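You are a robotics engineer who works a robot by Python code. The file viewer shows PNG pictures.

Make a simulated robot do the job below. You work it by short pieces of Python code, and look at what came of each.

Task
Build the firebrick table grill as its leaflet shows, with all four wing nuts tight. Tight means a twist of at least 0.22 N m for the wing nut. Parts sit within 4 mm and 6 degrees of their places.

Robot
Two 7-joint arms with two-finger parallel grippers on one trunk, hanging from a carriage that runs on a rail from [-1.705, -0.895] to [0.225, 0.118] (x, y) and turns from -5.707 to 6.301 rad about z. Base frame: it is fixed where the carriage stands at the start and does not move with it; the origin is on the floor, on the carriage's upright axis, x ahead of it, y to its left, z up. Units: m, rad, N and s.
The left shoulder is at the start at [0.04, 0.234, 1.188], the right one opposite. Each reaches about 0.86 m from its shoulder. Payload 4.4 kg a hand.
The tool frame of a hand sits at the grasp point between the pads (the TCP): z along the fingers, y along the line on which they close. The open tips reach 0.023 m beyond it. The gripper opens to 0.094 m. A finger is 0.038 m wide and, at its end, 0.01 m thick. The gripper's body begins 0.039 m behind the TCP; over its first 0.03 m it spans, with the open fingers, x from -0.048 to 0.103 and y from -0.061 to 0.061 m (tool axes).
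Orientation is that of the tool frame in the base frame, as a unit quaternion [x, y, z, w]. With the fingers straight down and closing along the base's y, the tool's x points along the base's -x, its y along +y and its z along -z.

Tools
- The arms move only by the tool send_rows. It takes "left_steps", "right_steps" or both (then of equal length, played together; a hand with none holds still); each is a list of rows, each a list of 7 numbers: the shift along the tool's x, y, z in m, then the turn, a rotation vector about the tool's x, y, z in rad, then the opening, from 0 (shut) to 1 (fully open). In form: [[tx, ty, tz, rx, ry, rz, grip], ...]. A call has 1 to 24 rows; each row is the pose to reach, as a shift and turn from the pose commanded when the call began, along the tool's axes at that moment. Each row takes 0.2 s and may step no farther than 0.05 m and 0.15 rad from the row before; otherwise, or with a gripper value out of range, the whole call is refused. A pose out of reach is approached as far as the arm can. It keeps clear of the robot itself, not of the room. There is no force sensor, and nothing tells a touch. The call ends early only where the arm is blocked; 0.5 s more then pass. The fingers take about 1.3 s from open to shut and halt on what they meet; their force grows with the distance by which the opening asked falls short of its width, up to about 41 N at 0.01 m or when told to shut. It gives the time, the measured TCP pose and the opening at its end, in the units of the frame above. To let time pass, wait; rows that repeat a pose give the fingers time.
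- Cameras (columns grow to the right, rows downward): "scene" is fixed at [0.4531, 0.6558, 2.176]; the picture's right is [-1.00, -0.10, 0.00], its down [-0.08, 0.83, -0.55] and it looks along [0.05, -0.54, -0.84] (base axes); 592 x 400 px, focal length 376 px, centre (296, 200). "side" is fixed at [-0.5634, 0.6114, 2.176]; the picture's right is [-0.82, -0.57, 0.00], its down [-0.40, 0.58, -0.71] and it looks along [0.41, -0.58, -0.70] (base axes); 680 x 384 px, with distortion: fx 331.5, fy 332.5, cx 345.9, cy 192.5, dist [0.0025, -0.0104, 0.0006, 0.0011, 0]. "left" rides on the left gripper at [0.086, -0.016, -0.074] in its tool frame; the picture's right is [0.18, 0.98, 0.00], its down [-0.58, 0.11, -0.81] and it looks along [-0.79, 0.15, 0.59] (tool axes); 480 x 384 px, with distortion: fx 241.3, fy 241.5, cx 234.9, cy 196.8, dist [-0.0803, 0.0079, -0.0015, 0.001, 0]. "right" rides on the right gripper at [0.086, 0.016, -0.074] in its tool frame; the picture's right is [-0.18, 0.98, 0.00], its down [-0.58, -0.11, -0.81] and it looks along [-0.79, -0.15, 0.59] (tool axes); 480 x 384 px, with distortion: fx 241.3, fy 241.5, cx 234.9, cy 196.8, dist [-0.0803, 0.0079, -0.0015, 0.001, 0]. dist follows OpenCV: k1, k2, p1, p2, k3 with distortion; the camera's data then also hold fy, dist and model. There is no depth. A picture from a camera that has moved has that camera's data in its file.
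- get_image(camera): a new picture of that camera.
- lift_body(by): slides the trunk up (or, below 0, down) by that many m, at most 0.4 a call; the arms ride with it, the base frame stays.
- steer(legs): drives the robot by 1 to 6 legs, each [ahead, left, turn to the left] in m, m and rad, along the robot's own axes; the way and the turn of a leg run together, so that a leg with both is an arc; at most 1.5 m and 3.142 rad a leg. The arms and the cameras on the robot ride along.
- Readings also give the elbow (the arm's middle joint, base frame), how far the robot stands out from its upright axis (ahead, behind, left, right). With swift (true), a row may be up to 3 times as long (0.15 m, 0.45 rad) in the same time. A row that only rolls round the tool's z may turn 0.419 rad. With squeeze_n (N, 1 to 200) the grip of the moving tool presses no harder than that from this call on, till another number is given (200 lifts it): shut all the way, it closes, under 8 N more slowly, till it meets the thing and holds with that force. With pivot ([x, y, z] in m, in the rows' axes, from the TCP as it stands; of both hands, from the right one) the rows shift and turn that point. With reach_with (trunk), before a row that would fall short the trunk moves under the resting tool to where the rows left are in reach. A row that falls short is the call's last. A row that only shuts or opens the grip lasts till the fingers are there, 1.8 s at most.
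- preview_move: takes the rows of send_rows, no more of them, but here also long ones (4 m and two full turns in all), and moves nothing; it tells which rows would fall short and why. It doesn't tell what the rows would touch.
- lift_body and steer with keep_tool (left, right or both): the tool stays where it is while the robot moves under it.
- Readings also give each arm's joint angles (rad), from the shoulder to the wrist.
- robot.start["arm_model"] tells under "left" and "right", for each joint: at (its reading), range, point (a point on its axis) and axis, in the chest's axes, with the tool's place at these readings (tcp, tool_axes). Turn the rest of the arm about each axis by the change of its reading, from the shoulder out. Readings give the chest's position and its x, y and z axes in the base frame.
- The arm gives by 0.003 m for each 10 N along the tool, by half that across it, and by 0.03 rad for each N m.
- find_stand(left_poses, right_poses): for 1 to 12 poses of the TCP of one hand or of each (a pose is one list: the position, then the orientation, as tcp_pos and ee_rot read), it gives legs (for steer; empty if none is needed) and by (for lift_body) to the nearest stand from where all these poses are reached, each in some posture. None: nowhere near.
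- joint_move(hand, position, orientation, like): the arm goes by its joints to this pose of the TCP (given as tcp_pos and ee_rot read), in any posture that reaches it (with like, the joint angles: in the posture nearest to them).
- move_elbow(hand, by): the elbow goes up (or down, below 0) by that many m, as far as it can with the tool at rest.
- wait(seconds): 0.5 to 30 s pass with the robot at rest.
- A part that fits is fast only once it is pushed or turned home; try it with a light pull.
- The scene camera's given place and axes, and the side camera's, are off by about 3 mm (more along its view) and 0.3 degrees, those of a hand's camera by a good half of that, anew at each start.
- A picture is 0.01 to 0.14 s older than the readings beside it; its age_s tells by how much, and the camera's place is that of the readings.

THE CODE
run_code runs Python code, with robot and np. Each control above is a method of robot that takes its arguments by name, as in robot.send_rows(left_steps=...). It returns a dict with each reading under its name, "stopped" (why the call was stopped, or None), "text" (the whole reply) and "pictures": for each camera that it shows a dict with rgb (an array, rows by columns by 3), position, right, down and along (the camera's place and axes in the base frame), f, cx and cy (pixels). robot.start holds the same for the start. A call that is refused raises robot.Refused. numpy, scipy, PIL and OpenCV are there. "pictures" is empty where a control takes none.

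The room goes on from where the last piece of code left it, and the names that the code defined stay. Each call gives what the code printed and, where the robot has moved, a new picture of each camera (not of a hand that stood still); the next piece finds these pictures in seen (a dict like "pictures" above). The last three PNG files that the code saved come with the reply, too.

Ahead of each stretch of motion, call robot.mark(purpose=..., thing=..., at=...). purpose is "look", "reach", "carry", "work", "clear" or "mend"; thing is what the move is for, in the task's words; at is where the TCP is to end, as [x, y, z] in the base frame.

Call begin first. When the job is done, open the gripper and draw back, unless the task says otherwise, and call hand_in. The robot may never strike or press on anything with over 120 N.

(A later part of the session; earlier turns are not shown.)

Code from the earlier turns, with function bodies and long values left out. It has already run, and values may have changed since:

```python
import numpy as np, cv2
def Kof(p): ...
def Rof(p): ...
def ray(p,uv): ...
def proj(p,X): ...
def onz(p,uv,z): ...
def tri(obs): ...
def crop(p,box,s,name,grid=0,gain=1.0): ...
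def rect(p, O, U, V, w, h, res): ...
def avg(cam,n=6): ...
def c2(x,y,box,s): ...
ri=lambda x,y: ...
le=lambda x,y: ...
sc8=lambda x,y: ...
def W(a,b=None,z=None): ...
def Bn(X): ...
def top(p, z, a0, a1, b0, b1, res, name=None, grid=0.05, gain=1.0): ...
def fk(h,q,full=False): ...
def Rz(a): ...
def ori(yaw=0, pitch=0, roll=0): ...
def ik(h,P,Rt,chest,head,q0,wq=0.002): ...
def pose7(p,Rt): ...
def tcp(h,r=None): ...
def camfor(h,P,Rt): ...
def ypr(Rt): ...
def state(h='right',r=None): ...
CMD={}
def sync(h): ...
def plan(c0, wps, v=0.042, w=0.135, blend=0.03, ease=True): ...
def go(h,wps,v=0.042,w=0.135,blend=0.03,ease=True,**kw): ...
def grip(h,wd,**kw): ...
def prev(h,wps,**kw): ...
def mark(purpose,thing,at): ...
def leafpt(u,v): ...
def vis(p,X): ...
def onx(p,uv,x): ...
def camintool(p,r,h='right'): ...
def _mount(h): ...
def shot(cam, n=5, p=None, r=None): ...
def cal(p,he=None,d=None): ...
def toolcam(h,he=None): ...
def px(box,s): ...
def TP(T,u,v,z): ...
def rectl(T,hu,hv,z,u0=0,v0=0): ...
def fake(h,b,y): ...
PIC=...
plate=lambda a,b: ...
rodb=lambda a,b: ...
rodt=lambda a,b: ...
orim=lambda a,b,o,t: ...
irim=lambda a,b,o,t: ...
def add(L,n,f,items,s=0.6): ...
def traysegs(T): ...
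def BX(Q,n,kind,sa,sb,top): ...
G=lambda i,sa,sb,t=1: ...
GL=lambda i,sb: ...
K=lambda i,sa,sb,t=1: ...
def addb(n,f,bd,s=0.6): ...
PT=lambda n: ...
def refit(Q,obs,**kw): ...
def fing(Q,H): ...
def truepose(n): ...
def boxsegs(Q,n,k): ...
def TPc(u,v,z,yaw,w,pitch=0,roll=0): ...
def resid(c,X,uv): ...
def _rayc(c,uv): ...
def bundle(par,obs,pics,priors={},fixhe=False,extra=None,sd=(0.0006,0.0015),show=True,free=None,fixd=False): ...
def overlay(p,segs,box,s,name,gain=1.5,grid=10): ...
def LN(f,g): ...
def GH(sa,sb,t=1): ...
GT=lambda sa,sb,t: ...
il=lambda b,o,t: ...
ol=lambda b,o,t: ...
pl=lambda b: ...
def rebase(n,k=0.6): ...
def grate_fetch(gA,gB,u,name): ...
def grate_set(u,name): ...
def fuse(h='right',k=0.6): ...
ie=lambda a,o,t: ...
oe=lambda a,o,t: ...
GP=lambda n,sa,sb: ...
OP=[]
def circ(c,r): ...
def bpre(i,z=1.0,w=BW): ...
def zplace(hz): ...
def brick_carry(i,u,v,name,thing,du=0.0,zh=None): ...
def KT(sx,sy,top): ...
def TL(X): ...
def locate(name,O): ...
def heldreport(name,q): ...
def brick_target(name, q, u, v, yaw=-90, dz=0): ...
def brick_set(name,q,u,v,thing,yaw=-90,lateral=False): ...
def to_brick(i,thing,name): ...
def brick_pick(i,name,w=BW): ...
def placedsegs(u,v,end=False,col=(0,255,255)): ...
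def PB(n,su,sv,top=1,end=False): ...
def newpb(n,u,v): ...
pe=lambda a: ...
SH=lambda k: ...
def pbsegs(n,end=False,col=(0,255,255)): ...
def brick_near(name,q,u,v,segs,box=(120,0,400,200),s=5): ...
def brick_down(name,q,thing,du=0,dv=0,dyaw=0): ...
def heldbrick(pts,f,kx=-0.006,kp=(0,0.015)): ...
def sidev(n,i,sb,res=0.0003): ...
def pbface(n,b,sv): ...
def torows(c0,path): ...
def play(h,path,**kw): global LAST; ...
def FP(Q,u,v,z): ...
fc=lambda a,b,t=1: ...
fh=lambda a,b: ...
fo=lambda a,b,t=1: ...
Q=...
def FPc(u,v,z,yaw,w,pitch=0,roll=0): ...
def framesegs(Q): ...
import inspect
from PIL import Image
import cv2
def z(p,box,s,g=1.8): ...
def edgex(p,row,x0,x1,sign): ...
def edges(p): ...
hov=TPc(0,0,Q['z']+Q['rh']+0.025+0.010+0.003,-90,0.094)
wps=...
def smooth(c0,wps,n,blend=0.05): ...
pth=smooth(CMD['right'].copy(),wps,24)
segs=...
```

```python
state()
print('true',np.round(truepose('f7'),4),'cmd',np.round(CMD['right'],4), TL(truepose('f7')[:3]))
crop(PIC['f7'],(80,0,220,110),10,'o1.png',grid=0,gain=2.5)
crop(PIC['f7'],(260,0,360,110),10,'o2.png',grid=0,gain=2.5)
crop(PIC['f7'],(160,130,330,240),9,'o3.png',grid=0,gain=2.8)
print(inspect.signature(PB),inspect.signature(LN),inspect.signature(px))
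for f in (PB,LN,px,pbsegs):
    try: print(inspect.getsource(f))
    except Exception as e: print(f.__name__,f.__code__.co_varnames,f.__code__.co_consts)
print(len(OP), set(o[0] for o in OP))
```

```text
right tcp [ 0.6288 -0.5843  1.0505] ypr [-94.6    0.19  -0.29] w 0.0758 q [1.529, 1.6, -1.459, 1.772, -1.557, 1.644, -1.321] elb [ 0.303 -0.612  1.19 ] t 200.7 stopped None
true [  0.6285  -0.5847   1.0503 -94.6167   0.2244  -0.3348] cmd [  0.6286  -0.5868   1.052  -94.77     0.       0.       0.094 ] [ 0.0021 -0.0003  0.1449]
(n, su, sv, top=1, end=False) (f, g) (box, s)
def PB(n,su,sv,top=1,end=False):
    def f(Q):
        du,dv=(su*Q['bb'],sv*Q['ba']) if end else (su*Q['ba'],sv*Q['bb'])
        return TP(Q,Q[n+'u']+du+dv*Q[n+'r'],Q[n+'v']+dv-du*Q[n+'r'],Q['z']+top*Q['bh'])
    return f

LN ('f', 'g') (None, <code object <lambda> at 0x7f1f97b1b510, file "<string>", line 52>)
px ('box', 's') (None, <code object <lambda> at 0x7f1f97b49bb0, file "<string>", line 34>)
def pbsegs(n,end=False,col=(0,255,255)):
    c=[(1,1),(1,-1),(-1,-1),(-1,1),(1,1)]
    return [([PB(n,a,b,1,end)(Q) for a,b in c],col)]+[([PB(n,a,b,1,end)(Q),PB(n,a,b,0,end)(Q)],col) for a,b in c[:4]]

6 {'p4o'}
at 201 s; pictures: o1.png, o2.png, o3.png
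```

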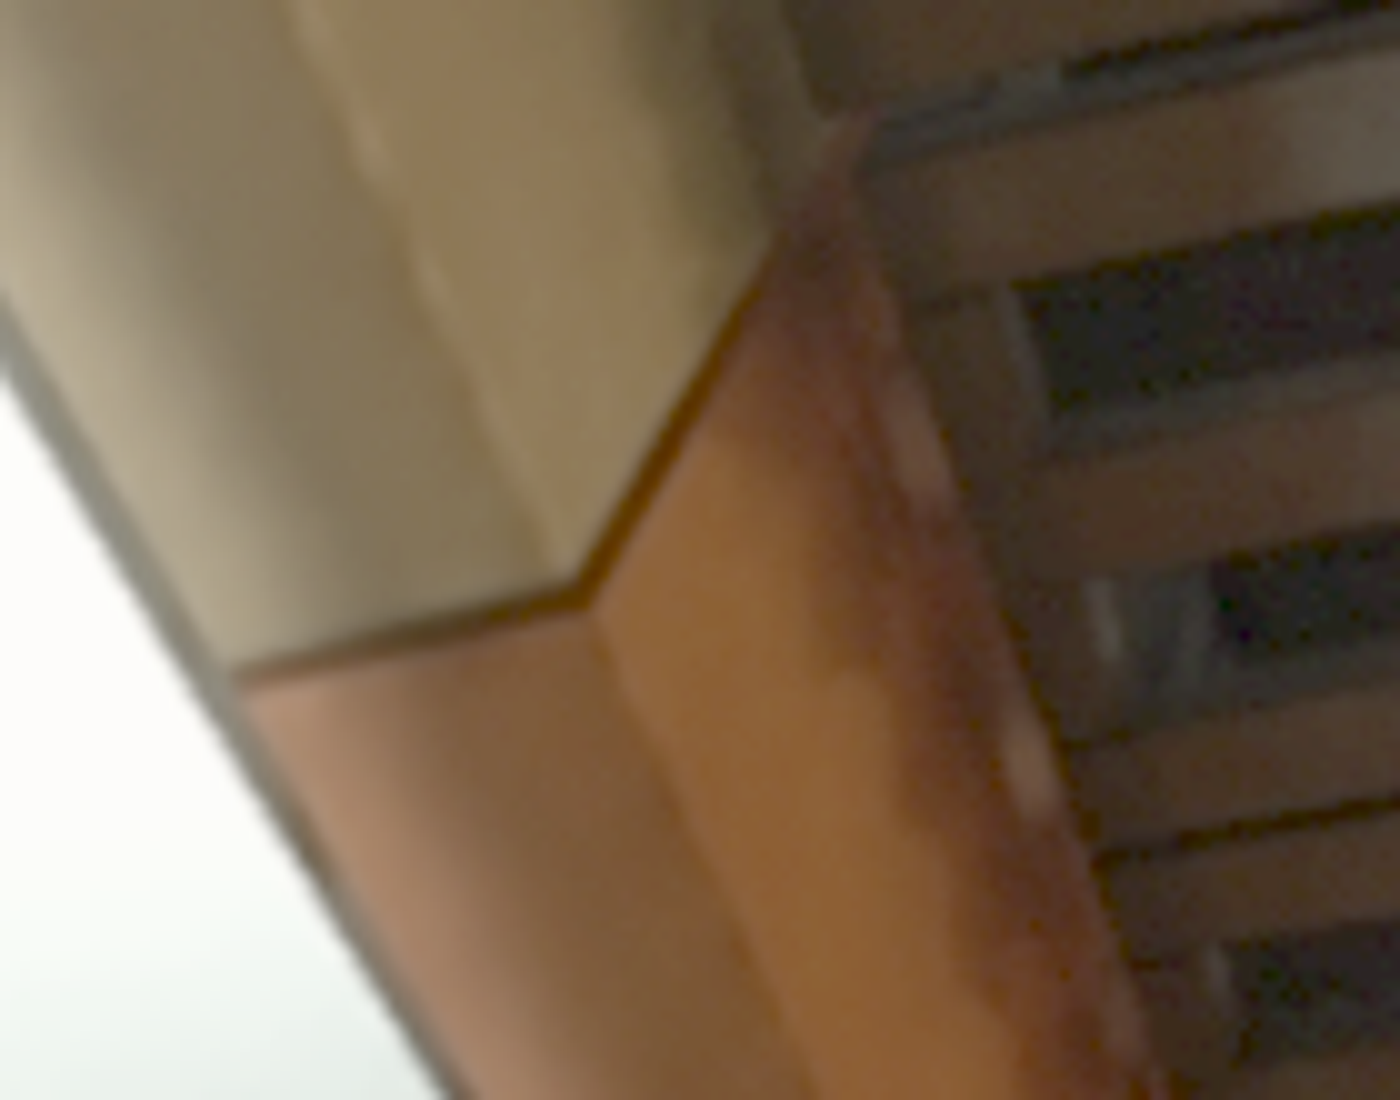

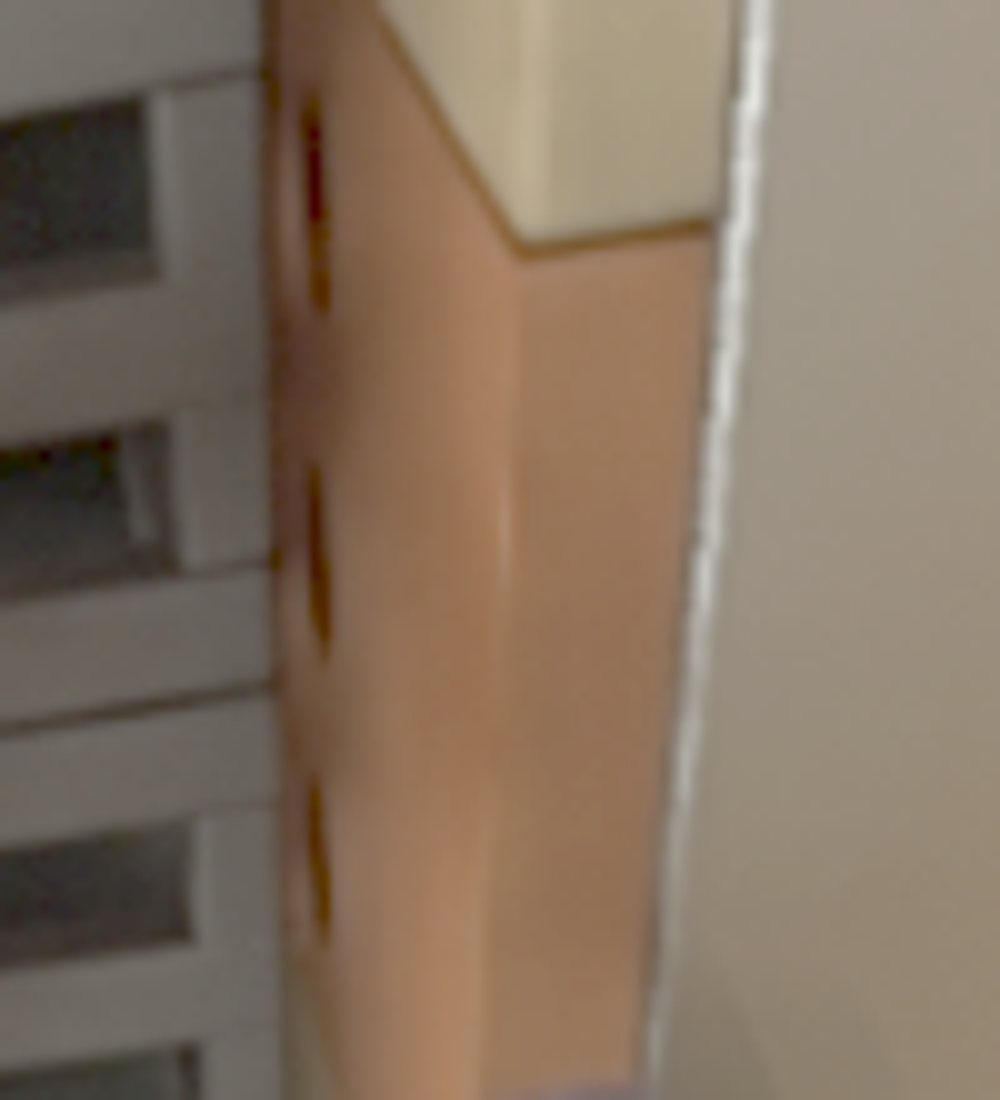

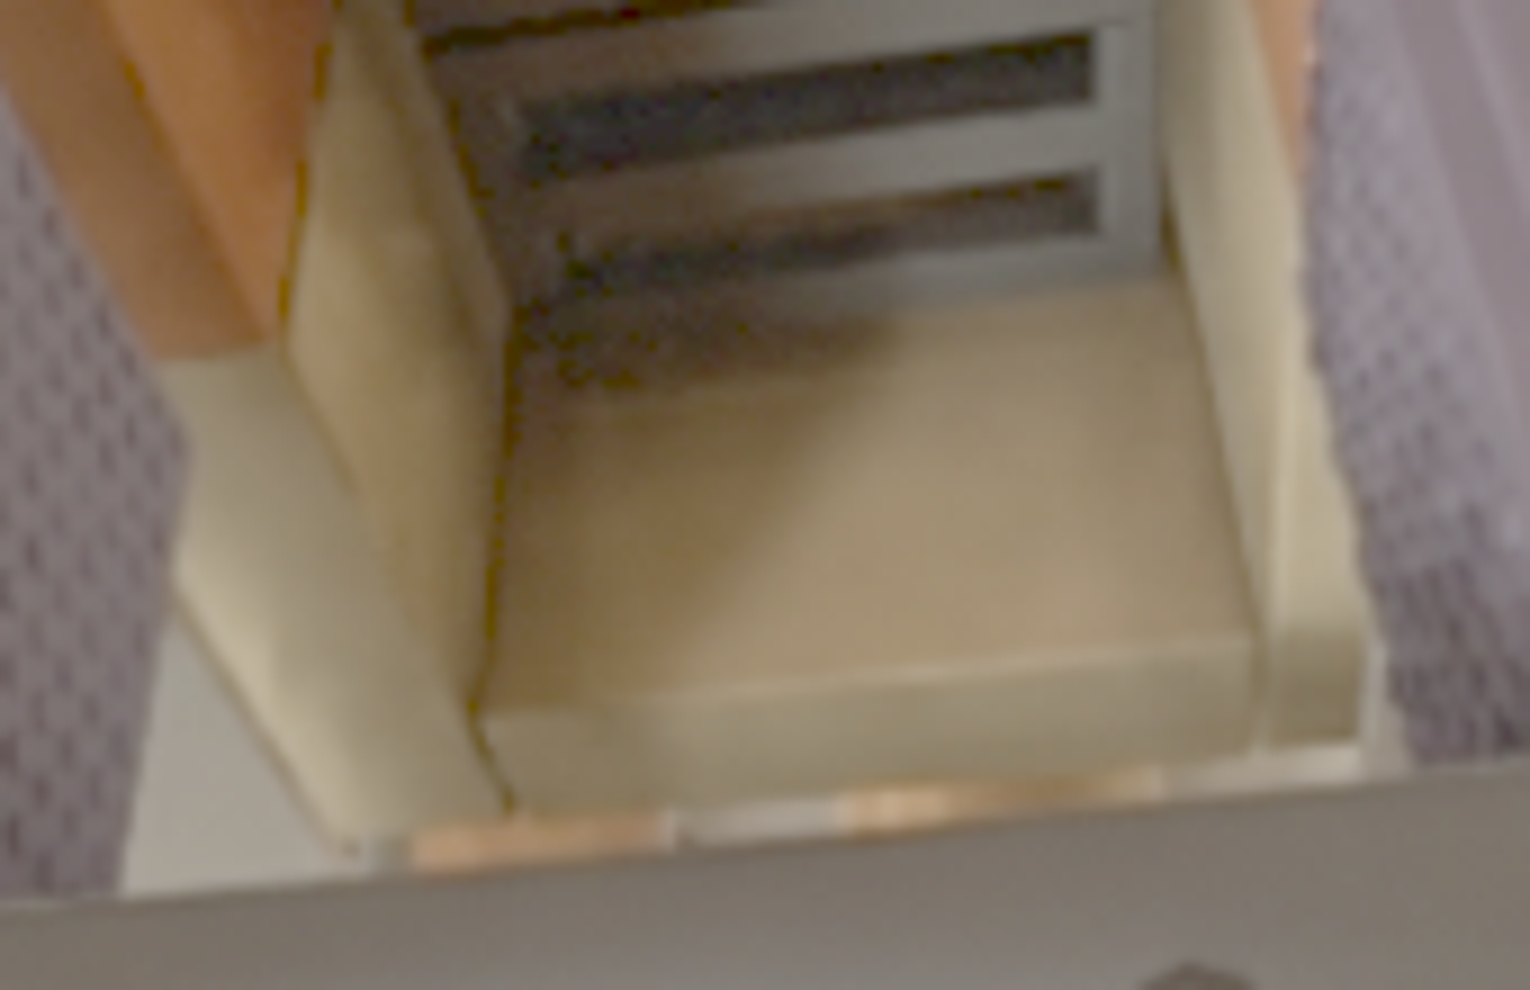

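```python
from scipy.optimize import least_squares
from scipy.spatial.transform import Rotation as Rot
O=[]
add(O,'f7',px((80,0),10),[(PB('YF1',-1,1),(575,575)),(PB('RF',1,1),(598,612))],0.8)
add(O,'f7',px((260,0),10),[(PB('YB1',-1,-1),(527,245)),(PB('RB',1,-1),(522,262))],0.8)
add(O,'f7',px((160,130),9),[(PB('RF',-1,1),(275,342)),(PB('YF2',-1,1),(515,815)),(PB('YB2',-1,-1),(1268,748))],0.8)
print(locate('f7',O))
print('true',np.round(truepose('f7'),4), np.round(TL(truepose('f7')[:3]),4), truepose('f7')[3]-np.degrees(Q['yaw']))
c7=cal(PIC['f7']); print(c7.keys())
print(np.round(proj(PIC['f7'],PB('YF1',-1,1)(Q)),2), px((80,0),10)(575,575))
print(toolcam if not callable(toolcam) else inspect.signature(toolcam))
```

```text
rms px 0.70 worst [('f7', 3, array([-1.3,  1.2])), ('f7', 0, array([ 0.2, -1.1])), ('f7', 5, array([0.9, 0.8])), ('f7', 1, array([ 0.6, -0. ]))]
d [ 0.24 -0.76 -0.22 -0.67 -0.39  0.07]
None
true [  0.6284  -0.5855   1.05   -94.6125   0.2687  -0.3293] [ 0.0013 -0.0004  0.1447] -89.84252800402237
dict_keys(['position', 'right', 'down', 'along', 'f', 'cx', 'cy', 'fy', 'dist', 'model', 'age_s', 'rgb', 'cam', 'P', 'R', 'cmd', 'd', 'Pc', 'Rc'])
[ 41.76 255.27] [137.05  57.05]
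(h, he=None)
at 201 s; pictures: none, as the robot has not moved
```

```python
print(np.round(proj(c7,W(PB('YF1',-1,1)(Q))),2))
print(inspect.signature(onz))
def edgepts(p,rows,xf,sign,hw=5):
    out=[]
    for r_ in rows:
        x=int(round(xf(r_))); g=p['rgb'][r_-1:r_+2,x-hw:x+hw+1].astype(float).mean(2).mean(0)
        d=sign*np.diff(g); i=np.argmax(d); lo=max(i-2,0); w=np.clip(d[lo:i+3],0,None)**2
        out.append((x-hw+0.5+lo+(w*np.arange(len(w))).sum()/w.sum(),r_))
    return np.array(out)
def frame_in_hand(n):
    p=PIC[n]; c=cal(p); Pc,Rc=c['Pc'],c['Rc']
    E={'fi':edgepts(p,range(4,130,8),lambda r:63.2+(r-10)*(129.9-63.2)/110,-1),
       'fo':edgepts(p,range(62,178,8),lambda r:15+(r-70)*0.868,1),
       'bi':edgepts(p,range(4,104,8),lambda r:335.5+(r-10)*(326-335.5)/90,-1,3),
       'bo':edgepts(p,range(4,170,8),lambda r:436.5+(r-10)*(384.3-436.5)/140+3*np.sin(np.pi*(r-10)/140)*0.5,-1,4)}
    out={}
    for k,e in E.items():
        pts=[]
        for xy in e:
            und=cv2.undistortPoints(np.array([[xy]],float),np.array([[p['f'],0,p['cx']-0.0],[0,p['fy'],p['cy']],[0,0,1]]),np.array(p['dist']))[0,0]
            d=und[0]*np.array(c['right'])+und[1]*np.array(c['down'])+np.array(c['along'])
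            o=Rc.T@(np.array(c['position'])-Pc); d=Rc.T@d
            t=(0.0218-o[2])/d[2]; pts.append(o+t*d)
        pts=np.array(pts); m=np.polyfit(pts[:,0],pts[:,1],1); out[k]=m
        print(k,'y0 %.2f mm slope %.2f deg, x range'%(m[1]*1000,np.degrees(m[0])),np.round(pts[[0,-1],0],3),'rms %.2f'%(1000*np.std(pts[:,1]-np.polyval(m,pts[:,0]))))
    return out
for n in ('f4','f6'): print(n); frame_in_hand(n)
print(Q['Ov'],Q['Fv'])
```

```text
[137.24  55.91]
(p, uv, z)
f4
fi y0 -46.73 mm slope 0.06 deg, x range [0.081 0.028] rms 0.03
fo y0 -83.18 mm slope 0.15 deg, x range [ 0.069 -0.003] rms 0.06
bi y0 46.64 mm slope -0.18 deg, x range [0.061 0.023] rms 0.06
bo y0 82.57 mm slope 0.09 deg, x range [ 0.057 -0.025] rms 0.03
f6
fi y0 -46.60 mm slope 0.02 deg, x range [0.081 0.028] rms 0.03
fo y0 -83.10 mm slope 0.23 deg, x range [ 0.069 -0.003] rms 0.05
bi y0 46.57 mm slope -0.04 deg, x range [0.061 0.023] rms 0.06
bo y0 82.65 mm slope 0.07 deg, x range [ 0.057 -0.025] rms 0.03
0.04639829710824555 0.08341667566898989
at 201 s; pictures: none, as the robot has not moved
```

```python
print(rebase('f7',0.85))
t1=TPc(-0.0002,0,1.040,-89.93,0.094,0.22,-0.1); t2=list(t1); t2[2]=1.0285
go('right',[t1,t2],v=0.006,blend=0.002)
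PIC['f8']=shot('right'); print(edges(PIC['f8']))
print('true',np.round(truepose('f8'),4), np.round(TL(truepose('f8')[:3]),4))
overlay(PIC['f8'],segs,(0,0,480,300),3,'o1.png')
sc=shot('scene'); crop(sc,(180,120,280,230),9,'o2.png',gain=1.6)
```

```text
[-0.27  1.29 -1.95  0.16  0.27 -0.33]
right tcp [ 0.63   -0.5859  1.0289] ypr [-94.69   0.38   0.25] w 0.0758 q [1.492, 1.602, -1.484, 1.773, -1.573, 1.578, -1.319] elb [ 0.303 -0.608  1.188] t 204.7 stopped None
[ 63.44 130.1   15.24 101.81 333.64 325.22 436.58 391.26]
true [  0.6299  -0.5858   1.0293 -94.6434   0.3733   0.2215] [0.0011 0.0011 0.124 ]
at 206 s; pictures: scene, right, side, o1.png, o2.png
```

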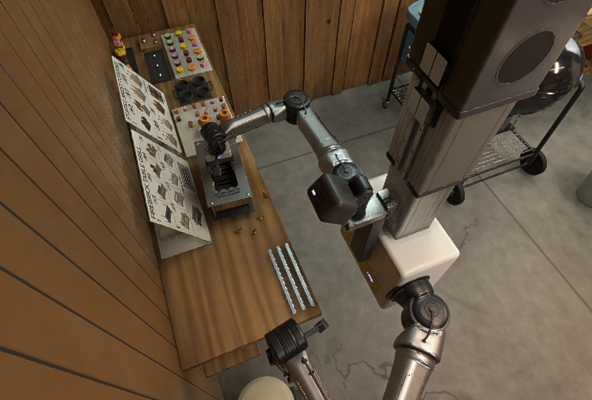

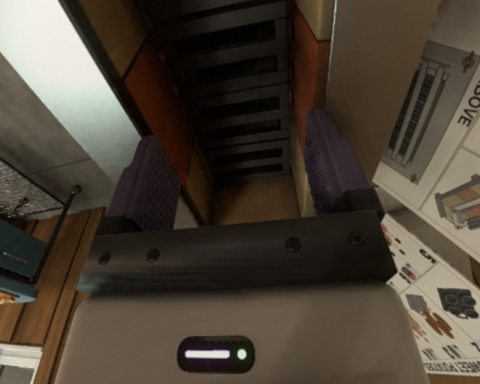

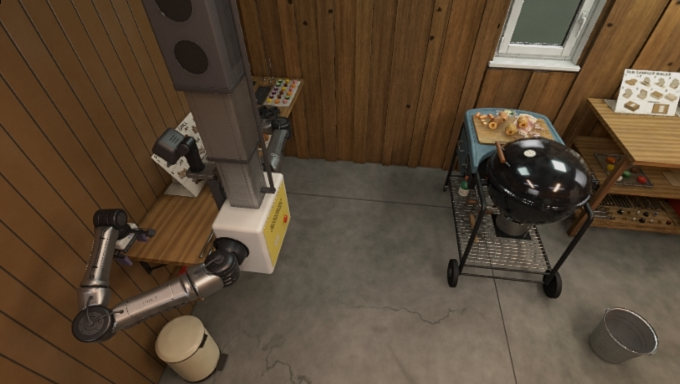

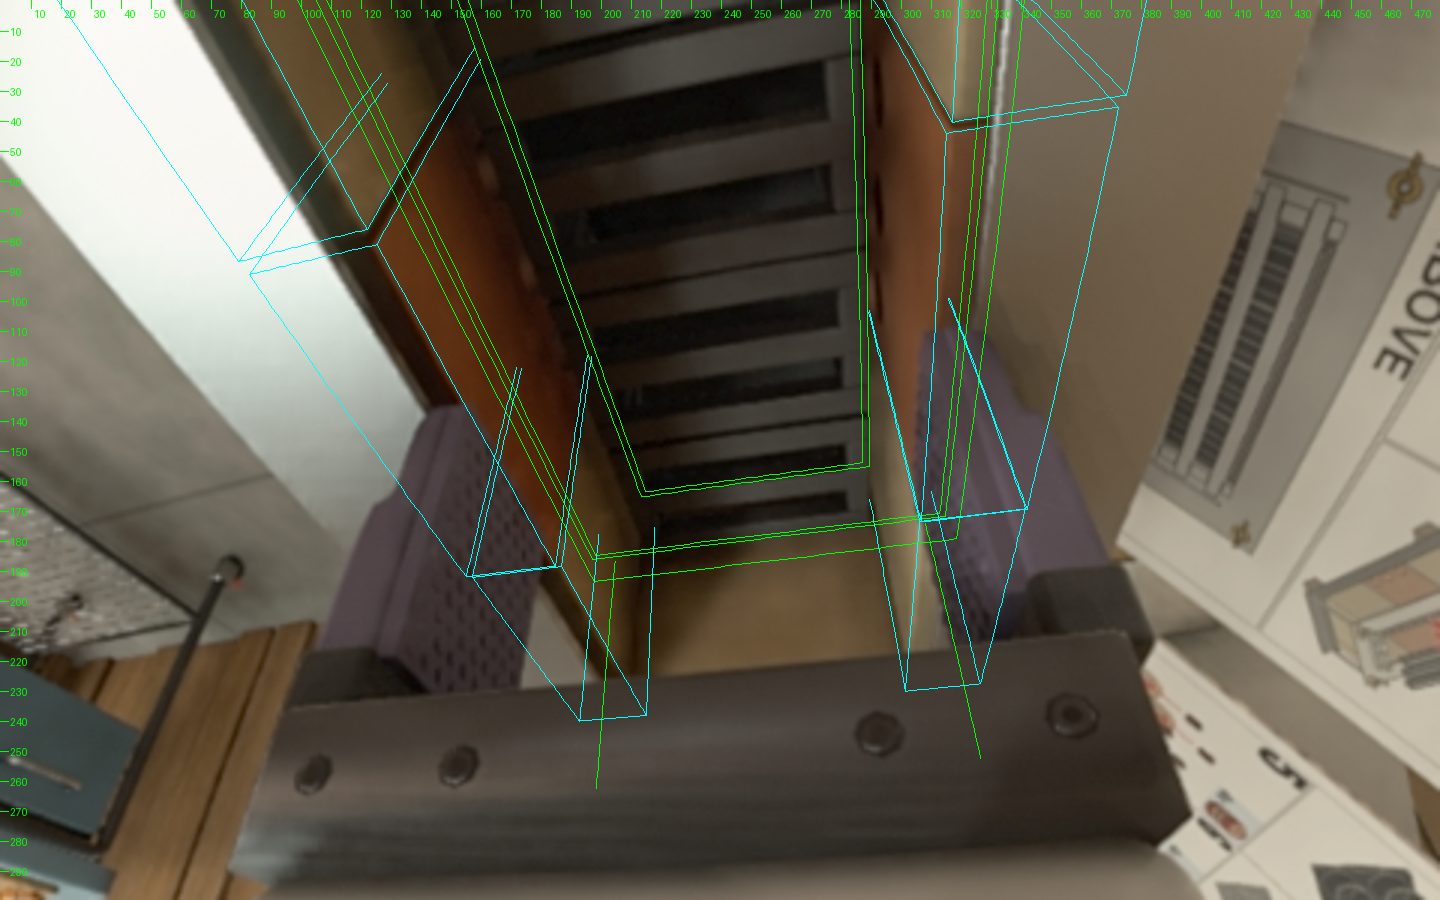

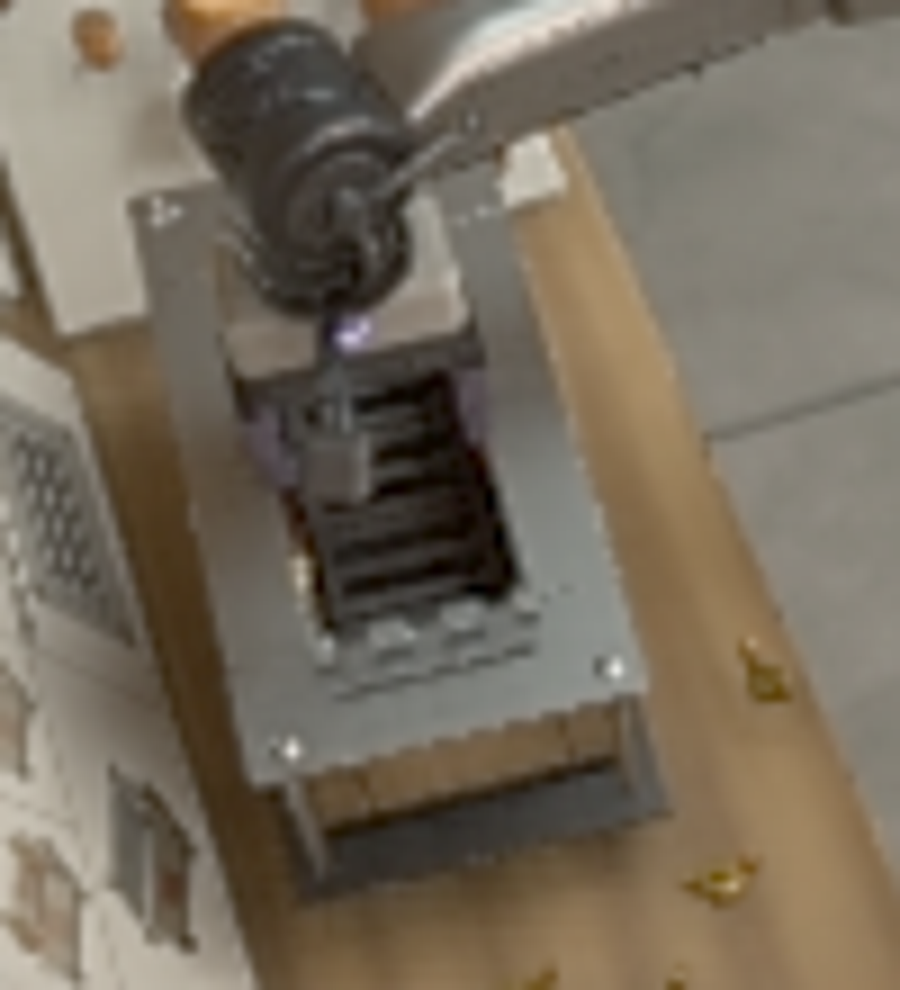

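```python
c=CMD['right'].copy()
t3=TPc(-0.0008,-0.0008,1.0145,-89.98,0.094,0.15,-0.25)
go('right',[t3],v=0.006)
PIC['f9']=shot('right'); print(edges(PIC['f9']))
print('true',np.round(truepose('f9'),4), np.round(TL(truepose('f9')[:3]),4))
overlay(PIC['f9'],segs,(0,0,480,300),3,'o1.png')
```

```text
right tcp [ 0.6292 -0.5874  1.0169] ypr [-94.69   0.16  -0.03] w 0.0758 q [1.471, 1.602, -1.496, 1.772, -1.574, 1.546, -1.323] elb [ 0.303 -0.609  1.187] t 209.5 stopped None
[ 63.5  130.14  15.23 102.25 333.51 324.93 436.59 393.44]
true [  0.6292  -0.5868   1.0176 -94.6511   0.1615  -0.0292] [0.0001 0.0005 0.1123]
at 210 s; pictures: scene, right, side, o1.png
```

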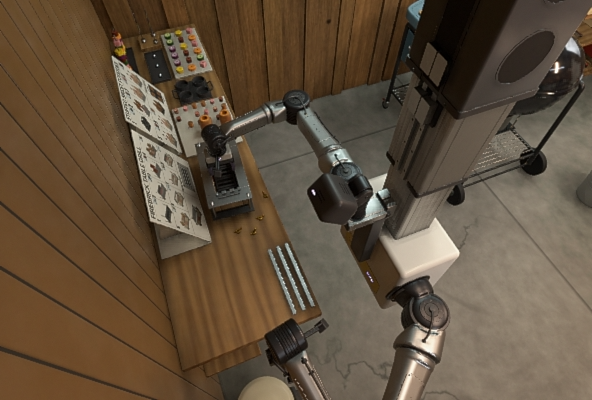

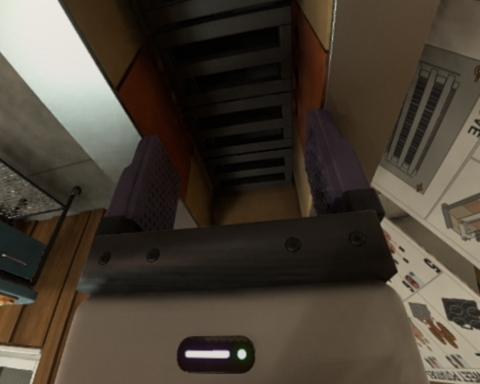

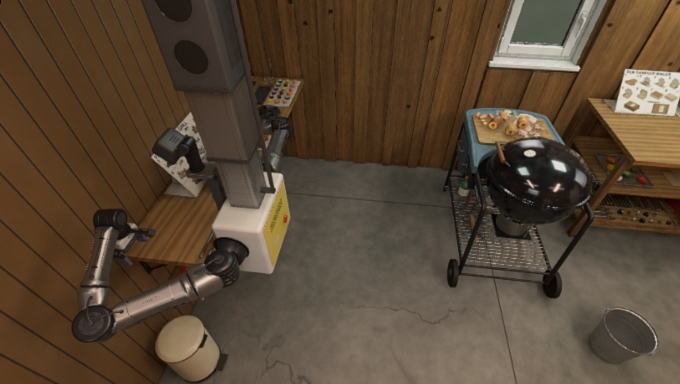

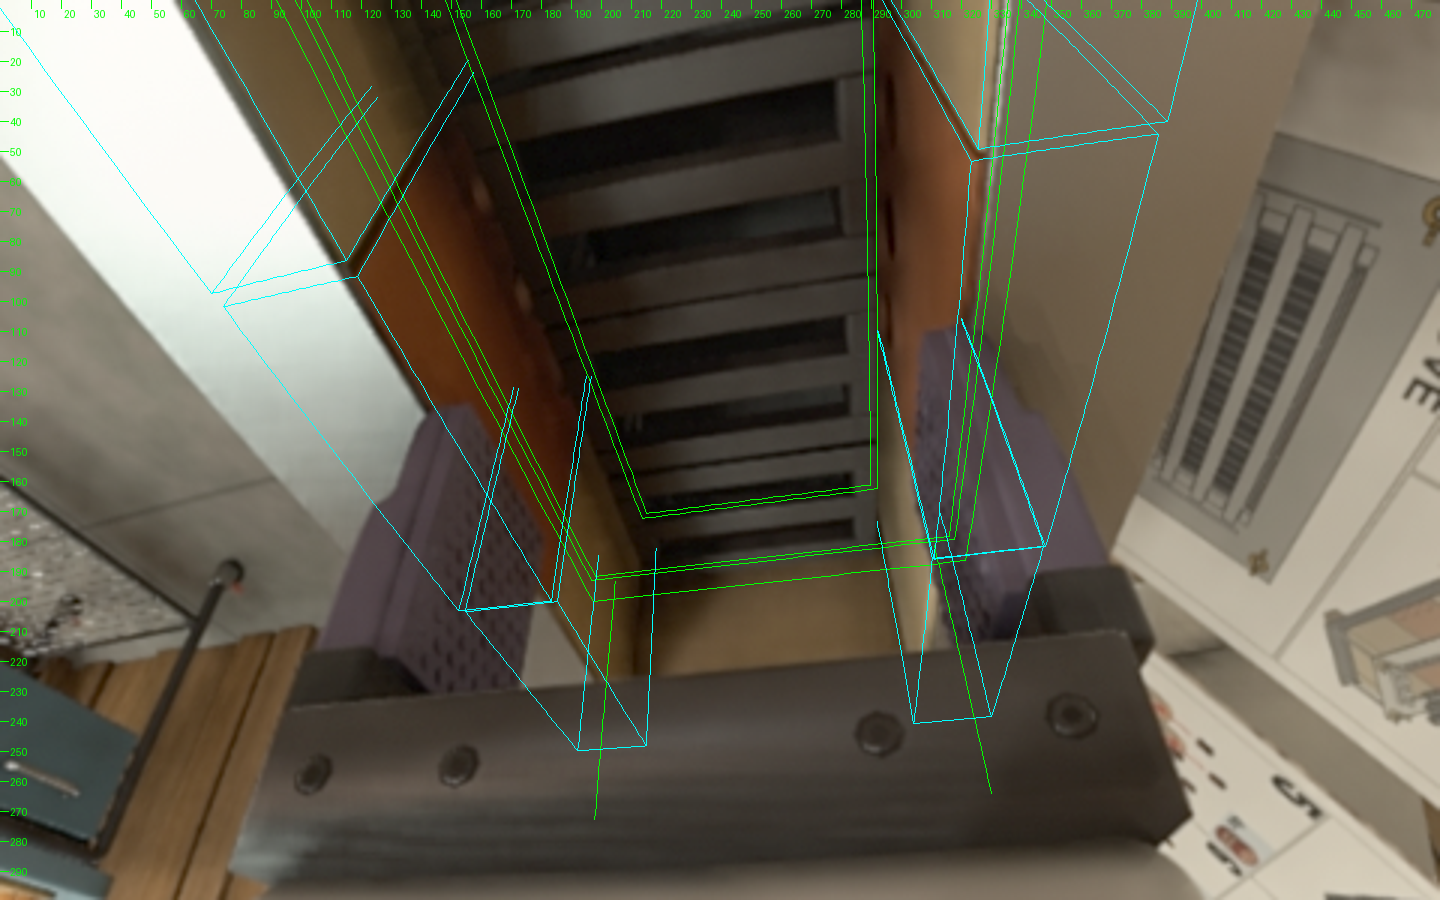

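```python
nuts=[(0.497,-0.478),(0.550,-0.385),(0.595,-0.334),(0.651,-0.362)]
best={}
for i,(a,b) in enumerate(nuts):
    L=[]
    for n,p in PIC.items():
        if not isinstance(p,dict) or p.get('cam') not in ('right',) or 'P' not in p or n.startswith('tool'): continue
        c=cal(p); X=W(np.array([a,b,0.887])); d=X-np.array(c['position']); dz=d@np.array(c['along'])
        if dz<0.03: continue
        if np.hypot(d@np.array(c['right']),d@np.array(c['down']))/dz>1.4: continue
        uv=proj(c,X)
        if 10<uv[0]<470 and 10<uv[1]<230: L.append((round(np.linalg.norm(d),3),n,np.round(uv).astype(int).tolist()))
    L.sort(); best[i]=L; print(i,L[:10])
tiles=[]
for i in range(4):
    row=[]
    for d,n,uv in (best[i][:6]+best[i][:6]*6)[:6]:
        hw=int(0.032*241/d)+4
        M=np.array([[160/hw,0,160-uv[0]*160/hw],[0,160/hw,160-uv[1]*160/hw]])
        t=cv2.warpAffine(np.clip(PIC[n]['rgb']*1.5,0,255).astype(np.uint8),M,(320,320),flags=cv2.INTER_CUBIC)
        cv2.putText(t,n,(5,20),0,0.7,(255,255,255),2); row.append(t)
    tiles.append(np.hstack(row))
Image.fromarray(np.vstack(tiles)).save('o1.png')
```

```text
0 [(np.float64(0.215), 'k2bd', [132, 99]), (np.float64(0.215), 'k2bo', [131, 99]), (np.float64(0.219), 'p4p', [32, 121]), (np.float64(0.22), 'p4o', [36, 122]), (np.float64(0.225), 'k2b', [134, 89]), (np.float64(0.227), 'p4', [48, 114]), (np.float64(0.232), 'k2', [136, 94]), (np.float64(0.287), 'k3bd', [19, 125]), (np.float64(0.287), 'k3bo', [18, 125]), (np.float64(0.294), 'k3b', [25, 117])]
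1 [(np.float64(0.298), 'g4', [195, 222]), (np.float64(0.416), 'k1d', [16, 203]), (np.float64(0.416), 'k1o', [15, 203]), (np.float64(0.456), 'k1c', [42, 157]), (np.float64(0.459), 'k1b', [46, 157]), (np.float64(0.464), 'k1', [48, 153]), (np.float64(0.478), 'r0', [273, 64])]
2 [(np.float64(0.226), 'g4h', [222, 222]), (np.float64(0.245), 'g4', [221, 193]), (np.float64(0.494), 'r0', [310, 66])]
3 [(np.float64(0.213), 'k8o', [382, 68]), (np.float64(0.214), 'k8e', [382, 68]), (np.float64(0.22), 'k8d', [380, 62]), (np.float64(0.262), 'g4', [278, 202]), (np.float64(0.283), 'k8c', [348, 25]), (np.float64(0.29), 'k8b', [347, 21]), (np.float64(0.297), 'k8', [343, 25]), (np.float64(0.525), 'r0', [310, 97])]
at 210 s; pictures: o1.png
```

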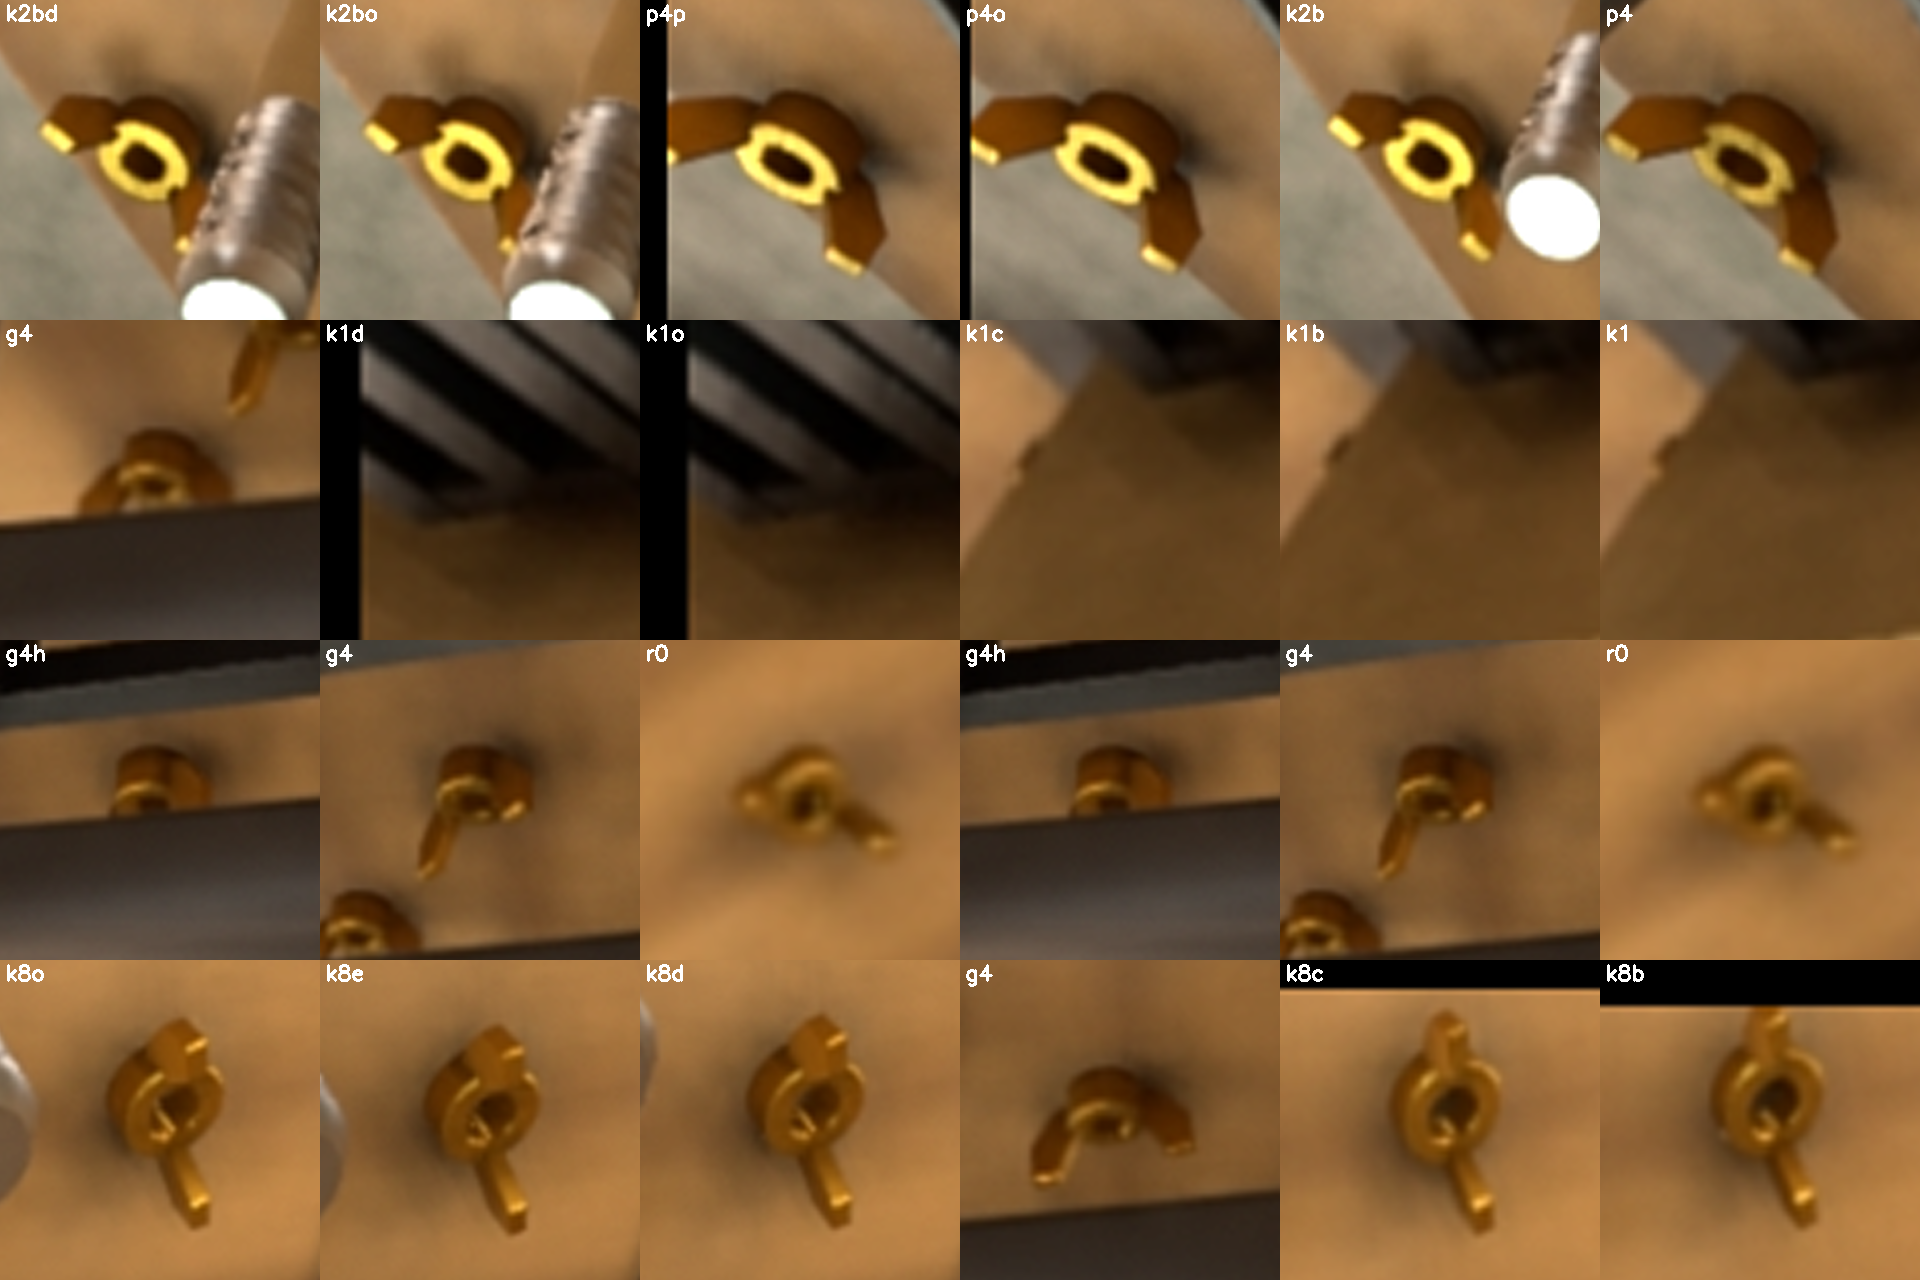

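```python
def tilepx(i,n):
    d,_,uv=[b for b in best[i] if b[1]==n][0]; hw=int(0.032*241/d)+4
    return lambda x,y: np.array([uv[0]+(x-160)*hw/160,uv[1]+(y-160)*hw/160])
def NP(i,r,t,zk):
    def f(Q):
        a=Q['n%dy'%i]; rr=Q[r[1:]]*(1 if r[0]=='+' else -1) if r else 0
        return np.array([Q['n%dA'%i]+rr*np.cos(a),Q['n%dB'%i]+rr*np.sin(a),Q['zt']+(Q[zk] if zk else 0)])
    return f
hub=lambda i:NP(i,None,0,'nh'); wg=lambda i,s:NP(i,('+' if s>0 else '-')+'nr',0,'nw')
Q.update(nh=0.009,nw=0.022,nr=0.017)
for i,((a,b),y) in enumerate(zip(nuts,(np.pi/2,0,1.1,0))): Q['n%dA'%i]=a;Q['n%dB'%i]=b;Q['n%dy'%i]=y
for i in range(4):
    for d,n,uv in best[i][:8]:
        if n in('k2b','p4o','g4','r0','k8o','k8c'):
            c=cal(PIC[n]); hw=int(0.032*241/d)+4
            print(i,n,[np.round((proj(c,W(f(Q)))-uv)*160/hw+160).astype(int).tolist() for f in (hub(i),wg(i,1),wg(i,-1))])
im=[]
for i in range(4):
    c=cal(PIC['r0']); uv=proj(c,W(np.array([*nuts[i],0.887]))); d=[b for b in best[i] if b[1]=='r0']
    uv=np.round(uv); hw=20
    M=np.array([[160/hw,0,160-uv[0]*160/hw],[0,160/hw,160-uv[1]*160/hw]])
    im.append(cv2.warpAffine(np.clip(PIC['r0']['rgb']*1.5,0,255).astype(np.uint8),M,(320,320),flags=cv2.INTER_CUBIC)); print(uv)
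Image.fromarray(np.hstack(im)).save('o1.png')
```

```text
0 p4o [[158, 162], [28, 131], [203, 283]]
0 k2b [[161, 163], [87, 118], [193, 275]]
1 g4 [[159, 165], [230, 210], [80, 224]]
1 r0 [[157, 159], [204, 247], [120, 124]]
2 g4 [[159, 164], [176, 167], [140, 253]]
2 r0 [[164, 165], [260, 181], [94, 209]]
3 k8o [[161, 161], [171, 286], [213, 99]]
3 g4 [[160, 165], [246, 207], [87, 224]]
3 k8c [[161, 163], [177, 288], [192, 82]]
3 r0 [[157, 166], [201, 253], [134, 143]]
[213.  73.]
[273.  64.]
[310.  66.]
[310.  97.]
at 210 s; pictures: o1.png
```

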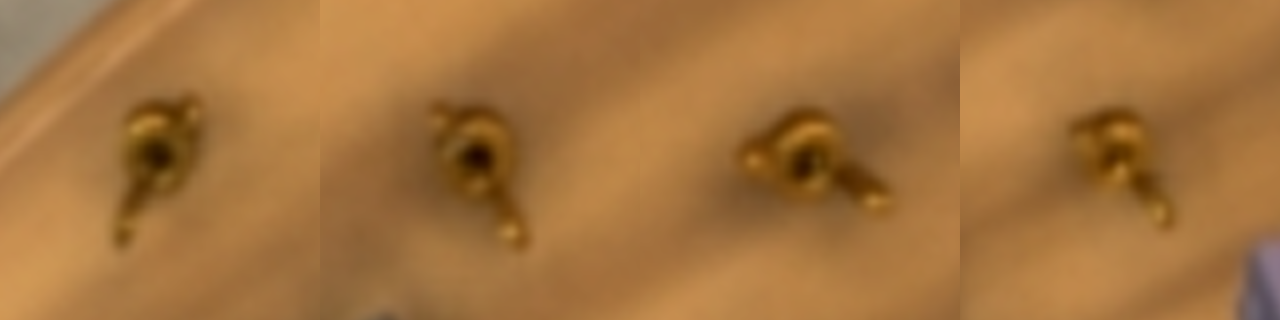

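```python
ON=[]
add(ON,'k2b',tilepx(0,'k2b'),[(hub(0),(149,160)),(wg(0,1),(66,131)),(wg(0,-1),(196,246))],0.6)
add(ON,'p4o',tilepx(0,'p4o'),[(hub(0),(145,163)),(wg(0,1),(25,152)),(wg(0,-1),(198,259))],0.6)
add(ON,'p4',tilepx(0,'p4'),[(hub(0),(142,165)),(wg(0,1),(24,148)),(wg(0,-1),(197,261))],0.6)
add(ON,'g4',tilepx(2,'g4'),[(hub(2),(157,160)),(wg(2,1),(196,169)),(wg(2,-1),(107,233))],0.7)
add(ON,'k8o',tilepx(3,'k8o'),[(hub(3),(174,146)),(wg(3,-1),(197,86)),(wg(3,1),(201,248))],0.6)
add(ON,'g4',tilepx(3,'g4'),[(hub(3),(143,162)),(wg(3,-1),(86,220)),(wg(3,1),(222,186))],0.7)
add(ON,'k8c',tilepx(3,'k8c'),[(hub(3),(172,150)),(wg(3,-1),(169,70)),(wg(3,1),(201,250))],0.6)
add(ON,'g4',tilepx(1,'g4'),[(hub(1),(152,174))],0.9)
t0=lambda u,v:(lambda x,y:np.array([u+(x-160)/8,v+(y-160)/8]))
add(ON,'r0',t0(213,73),[(hub(0),(157,158)),(wg(0,1),(193,108)),(wg(0,-1),(124,232))],0.7)
add(ON,'r0',t0(273,64),[(hub(1),(159,158)),(wg(1,-1),(120,118)),(wg(1,1),(192,233))],0.7)
add(ON,'r0',t0(310,66),[(hub(2),(168,164)),(wg(2,-1),(112,160)),(wg(2,1),(236,201))],0.7)
add(ON,'r0',t0(310,97),[(hub(3),(160,160)),(wg(3,-1),(122,130)),(wg(3,1),(200,214))],0.9)
def fitfree(keys,obs,verbose=True):
    cs={n:cal(PIC[n]) for n in set(o[0] for o in obs)}
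    def res(x):
        q=dict(Q); q.update(zip(keys,x)); r=[]
        for n,fn,xy,s in obs:
            X=fn(q); r.append((proj(cs[n],W(X))-xy)/s)
        return np.concatenate(r)
    s=least_squares(res,[Q[k] for k in keys],x_scale=1e-3); Q.update(zip(keys,s.x))
    C=np.linalg.pinv(s.jac.T@s.jac)
    if verbose:
        print('rms',np.sqrt(np.mean(s.fun**2)).round(2),'max',np.abs(s.fun).max().round(2),obs[np.argmax(np.abs(s.fun))//2][0])
        print({k:(round(float(v),4),round(float(np.sqrt(C[i,i])),4)) for i,(k,v) in enumerate(zip(keys,s.x))})
NK=['nh','nw','nr']+['n%d%s'%(i,k) for i in range(4) for k in 'ABy']
fitfree(NK,ON)
print([round(np.degrees(Q['n%dy'%i]),1) for i in range(4)])
```

```text
rms 1.09 max 2.59 k8c
{'nh': (0.0095, 0.0003), 'nw': (0.0198, 0.0003), 'nr': (0.0149, 0.0001), 'n0A': (0.4949, 0.0003), 'n0B': (-0.4774, 0.0002), 'n0y': (1.8967, 0.017), 'n1A': (0.5486, 0.0006), 'n1B': (-0.3852, 0.0006), 'n1y': (-0.0322, 0.0547), 'n2A': (0.594, 0.0004), 'n2B': (-0.3328, 0.0005), 'n2y': (0.6416, 0.0312), 'n3A': (0.6479, 0.0002), 'n3B': (-0.3606, 0.0002), 'n3y': (0.2158, 0.0133)}
[np.float64(108.7), np.float64(-1.8), np.float64(36.8), np.float64(12.4)]
at 210 s; pictures: none, as the robot has not moved
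```

```python
def nutsegs(i=None,c=None,a=None,col=(0,255,0),R=0.0085):
    if i is not None: c=np.array([Q['n%dA'%i],Q['n%dB'%i],Q['zt']]); a=Q['n%dy'%i]
    e=np.array([np.cos(a),np.sin(a),0]); zz=np.array([0,0,1.])
    S=[circ(c,R),circ(c+zz*Q['nh'],R),circ(c+zz*Q['nh'],0.004)]
    for s in (1,-1): S.append([c+s*e*0.0085+zz*0.002,c+s*e*0.0185+zz*0.013,c+s*e*0.0175+zz*Q['nw'],c+s*e*0.0125+zz*Q['nw'],c+s*e*0.0065+zz*Q['nh']])
    return [(s,col) for s in S]
c=CMD['right'].copy()
n3=[Q['n3A'],Q['n3B']]; y3=np.degrees(Q['n3y'])
wps=[[c[0],c[1],1.055,c[3],0,0,0.062],[0.64,-0.45,1.075,-35,0,0,0.045],[n3[0],n3[1]+0.012,1.06,y3-8,0,0,0.034],[n3[0],n3[1]+0.006,0.98,y3-3,0,0,0.034],[n3[0],n3[1]+0.003,0.937,y3-3,0,0,0.034]]
mark('clear','top frame',[c[0],c[1],1.055])
grip('right',0.064)
prev('right',wps)
```

```text
right tcp [ 0.6294 -0.5893  1.0181] ypr [-94.69   0.16  -0.03] w 0.0659 q [1.471, 1.602, -1.494, 1.766, -1.573, 1.548, -1.326] elb [ 0.303 -0.609  1.187] t 211.0 stopped None
18 every row is in reach
at 211 s; pictures: scene, right, side
```

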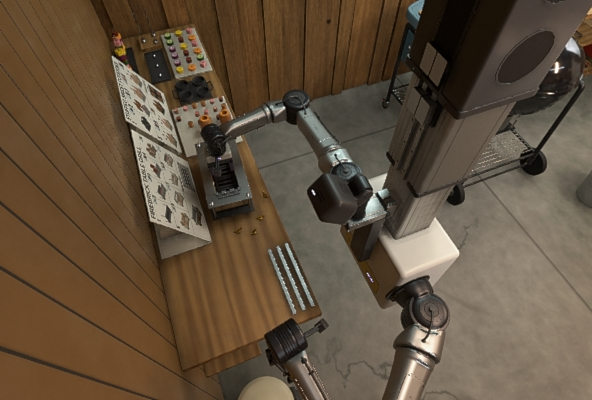

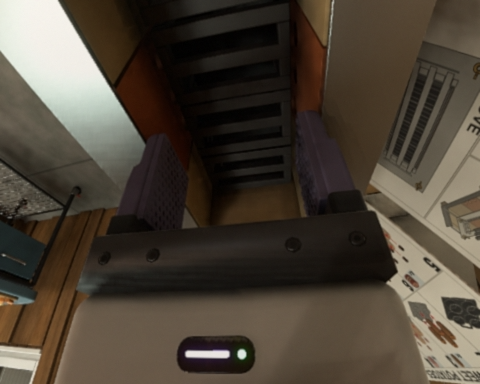

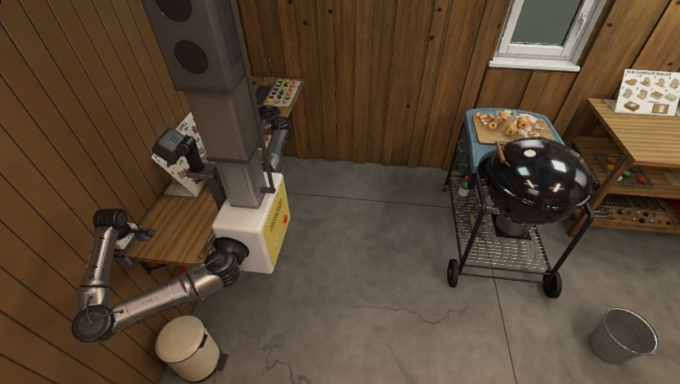

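```python
PIC['f10']=shot('right'); print(rebase('f10',0.9))
c=CMD['right'].copy(); wps[0][:2]=c[:2]
mark('reach','wing nut',[n3[0],n3[1],0.9065])
go('right',wps)
PIC['n3']=shot('right')
print('true',np.round(truepose('n3'),4))
overlay(PIC['n3'],sum([nutsegs(i) for i in range(4)],[])+traysegs(Q),(0,0,480,300),3,'o1.png')
overlay(PIC['n3'],nutsegs(3),(160,30,300,170),8,'o2.png')
```

```text
[ 2.18 -1.2   3.55  0.11 -0.02  0.23]
right tcp [ 0.6473 -0.359   0.9367] ypr [ 9.28 -0.25 -0.04] w 0.0483 q [1.4, 1.278, -1.644, 2.143, -1.74, 1.401, -2.424] elb [ 0.419 -0.585  1.16 ] t 215.4 stopped None
true [ 0.647  -0.3577  0.9368  9.2324 -0.2073 -0.0384]
at 216 s; pictures: scene, right, side, o1.png, o2.png
```

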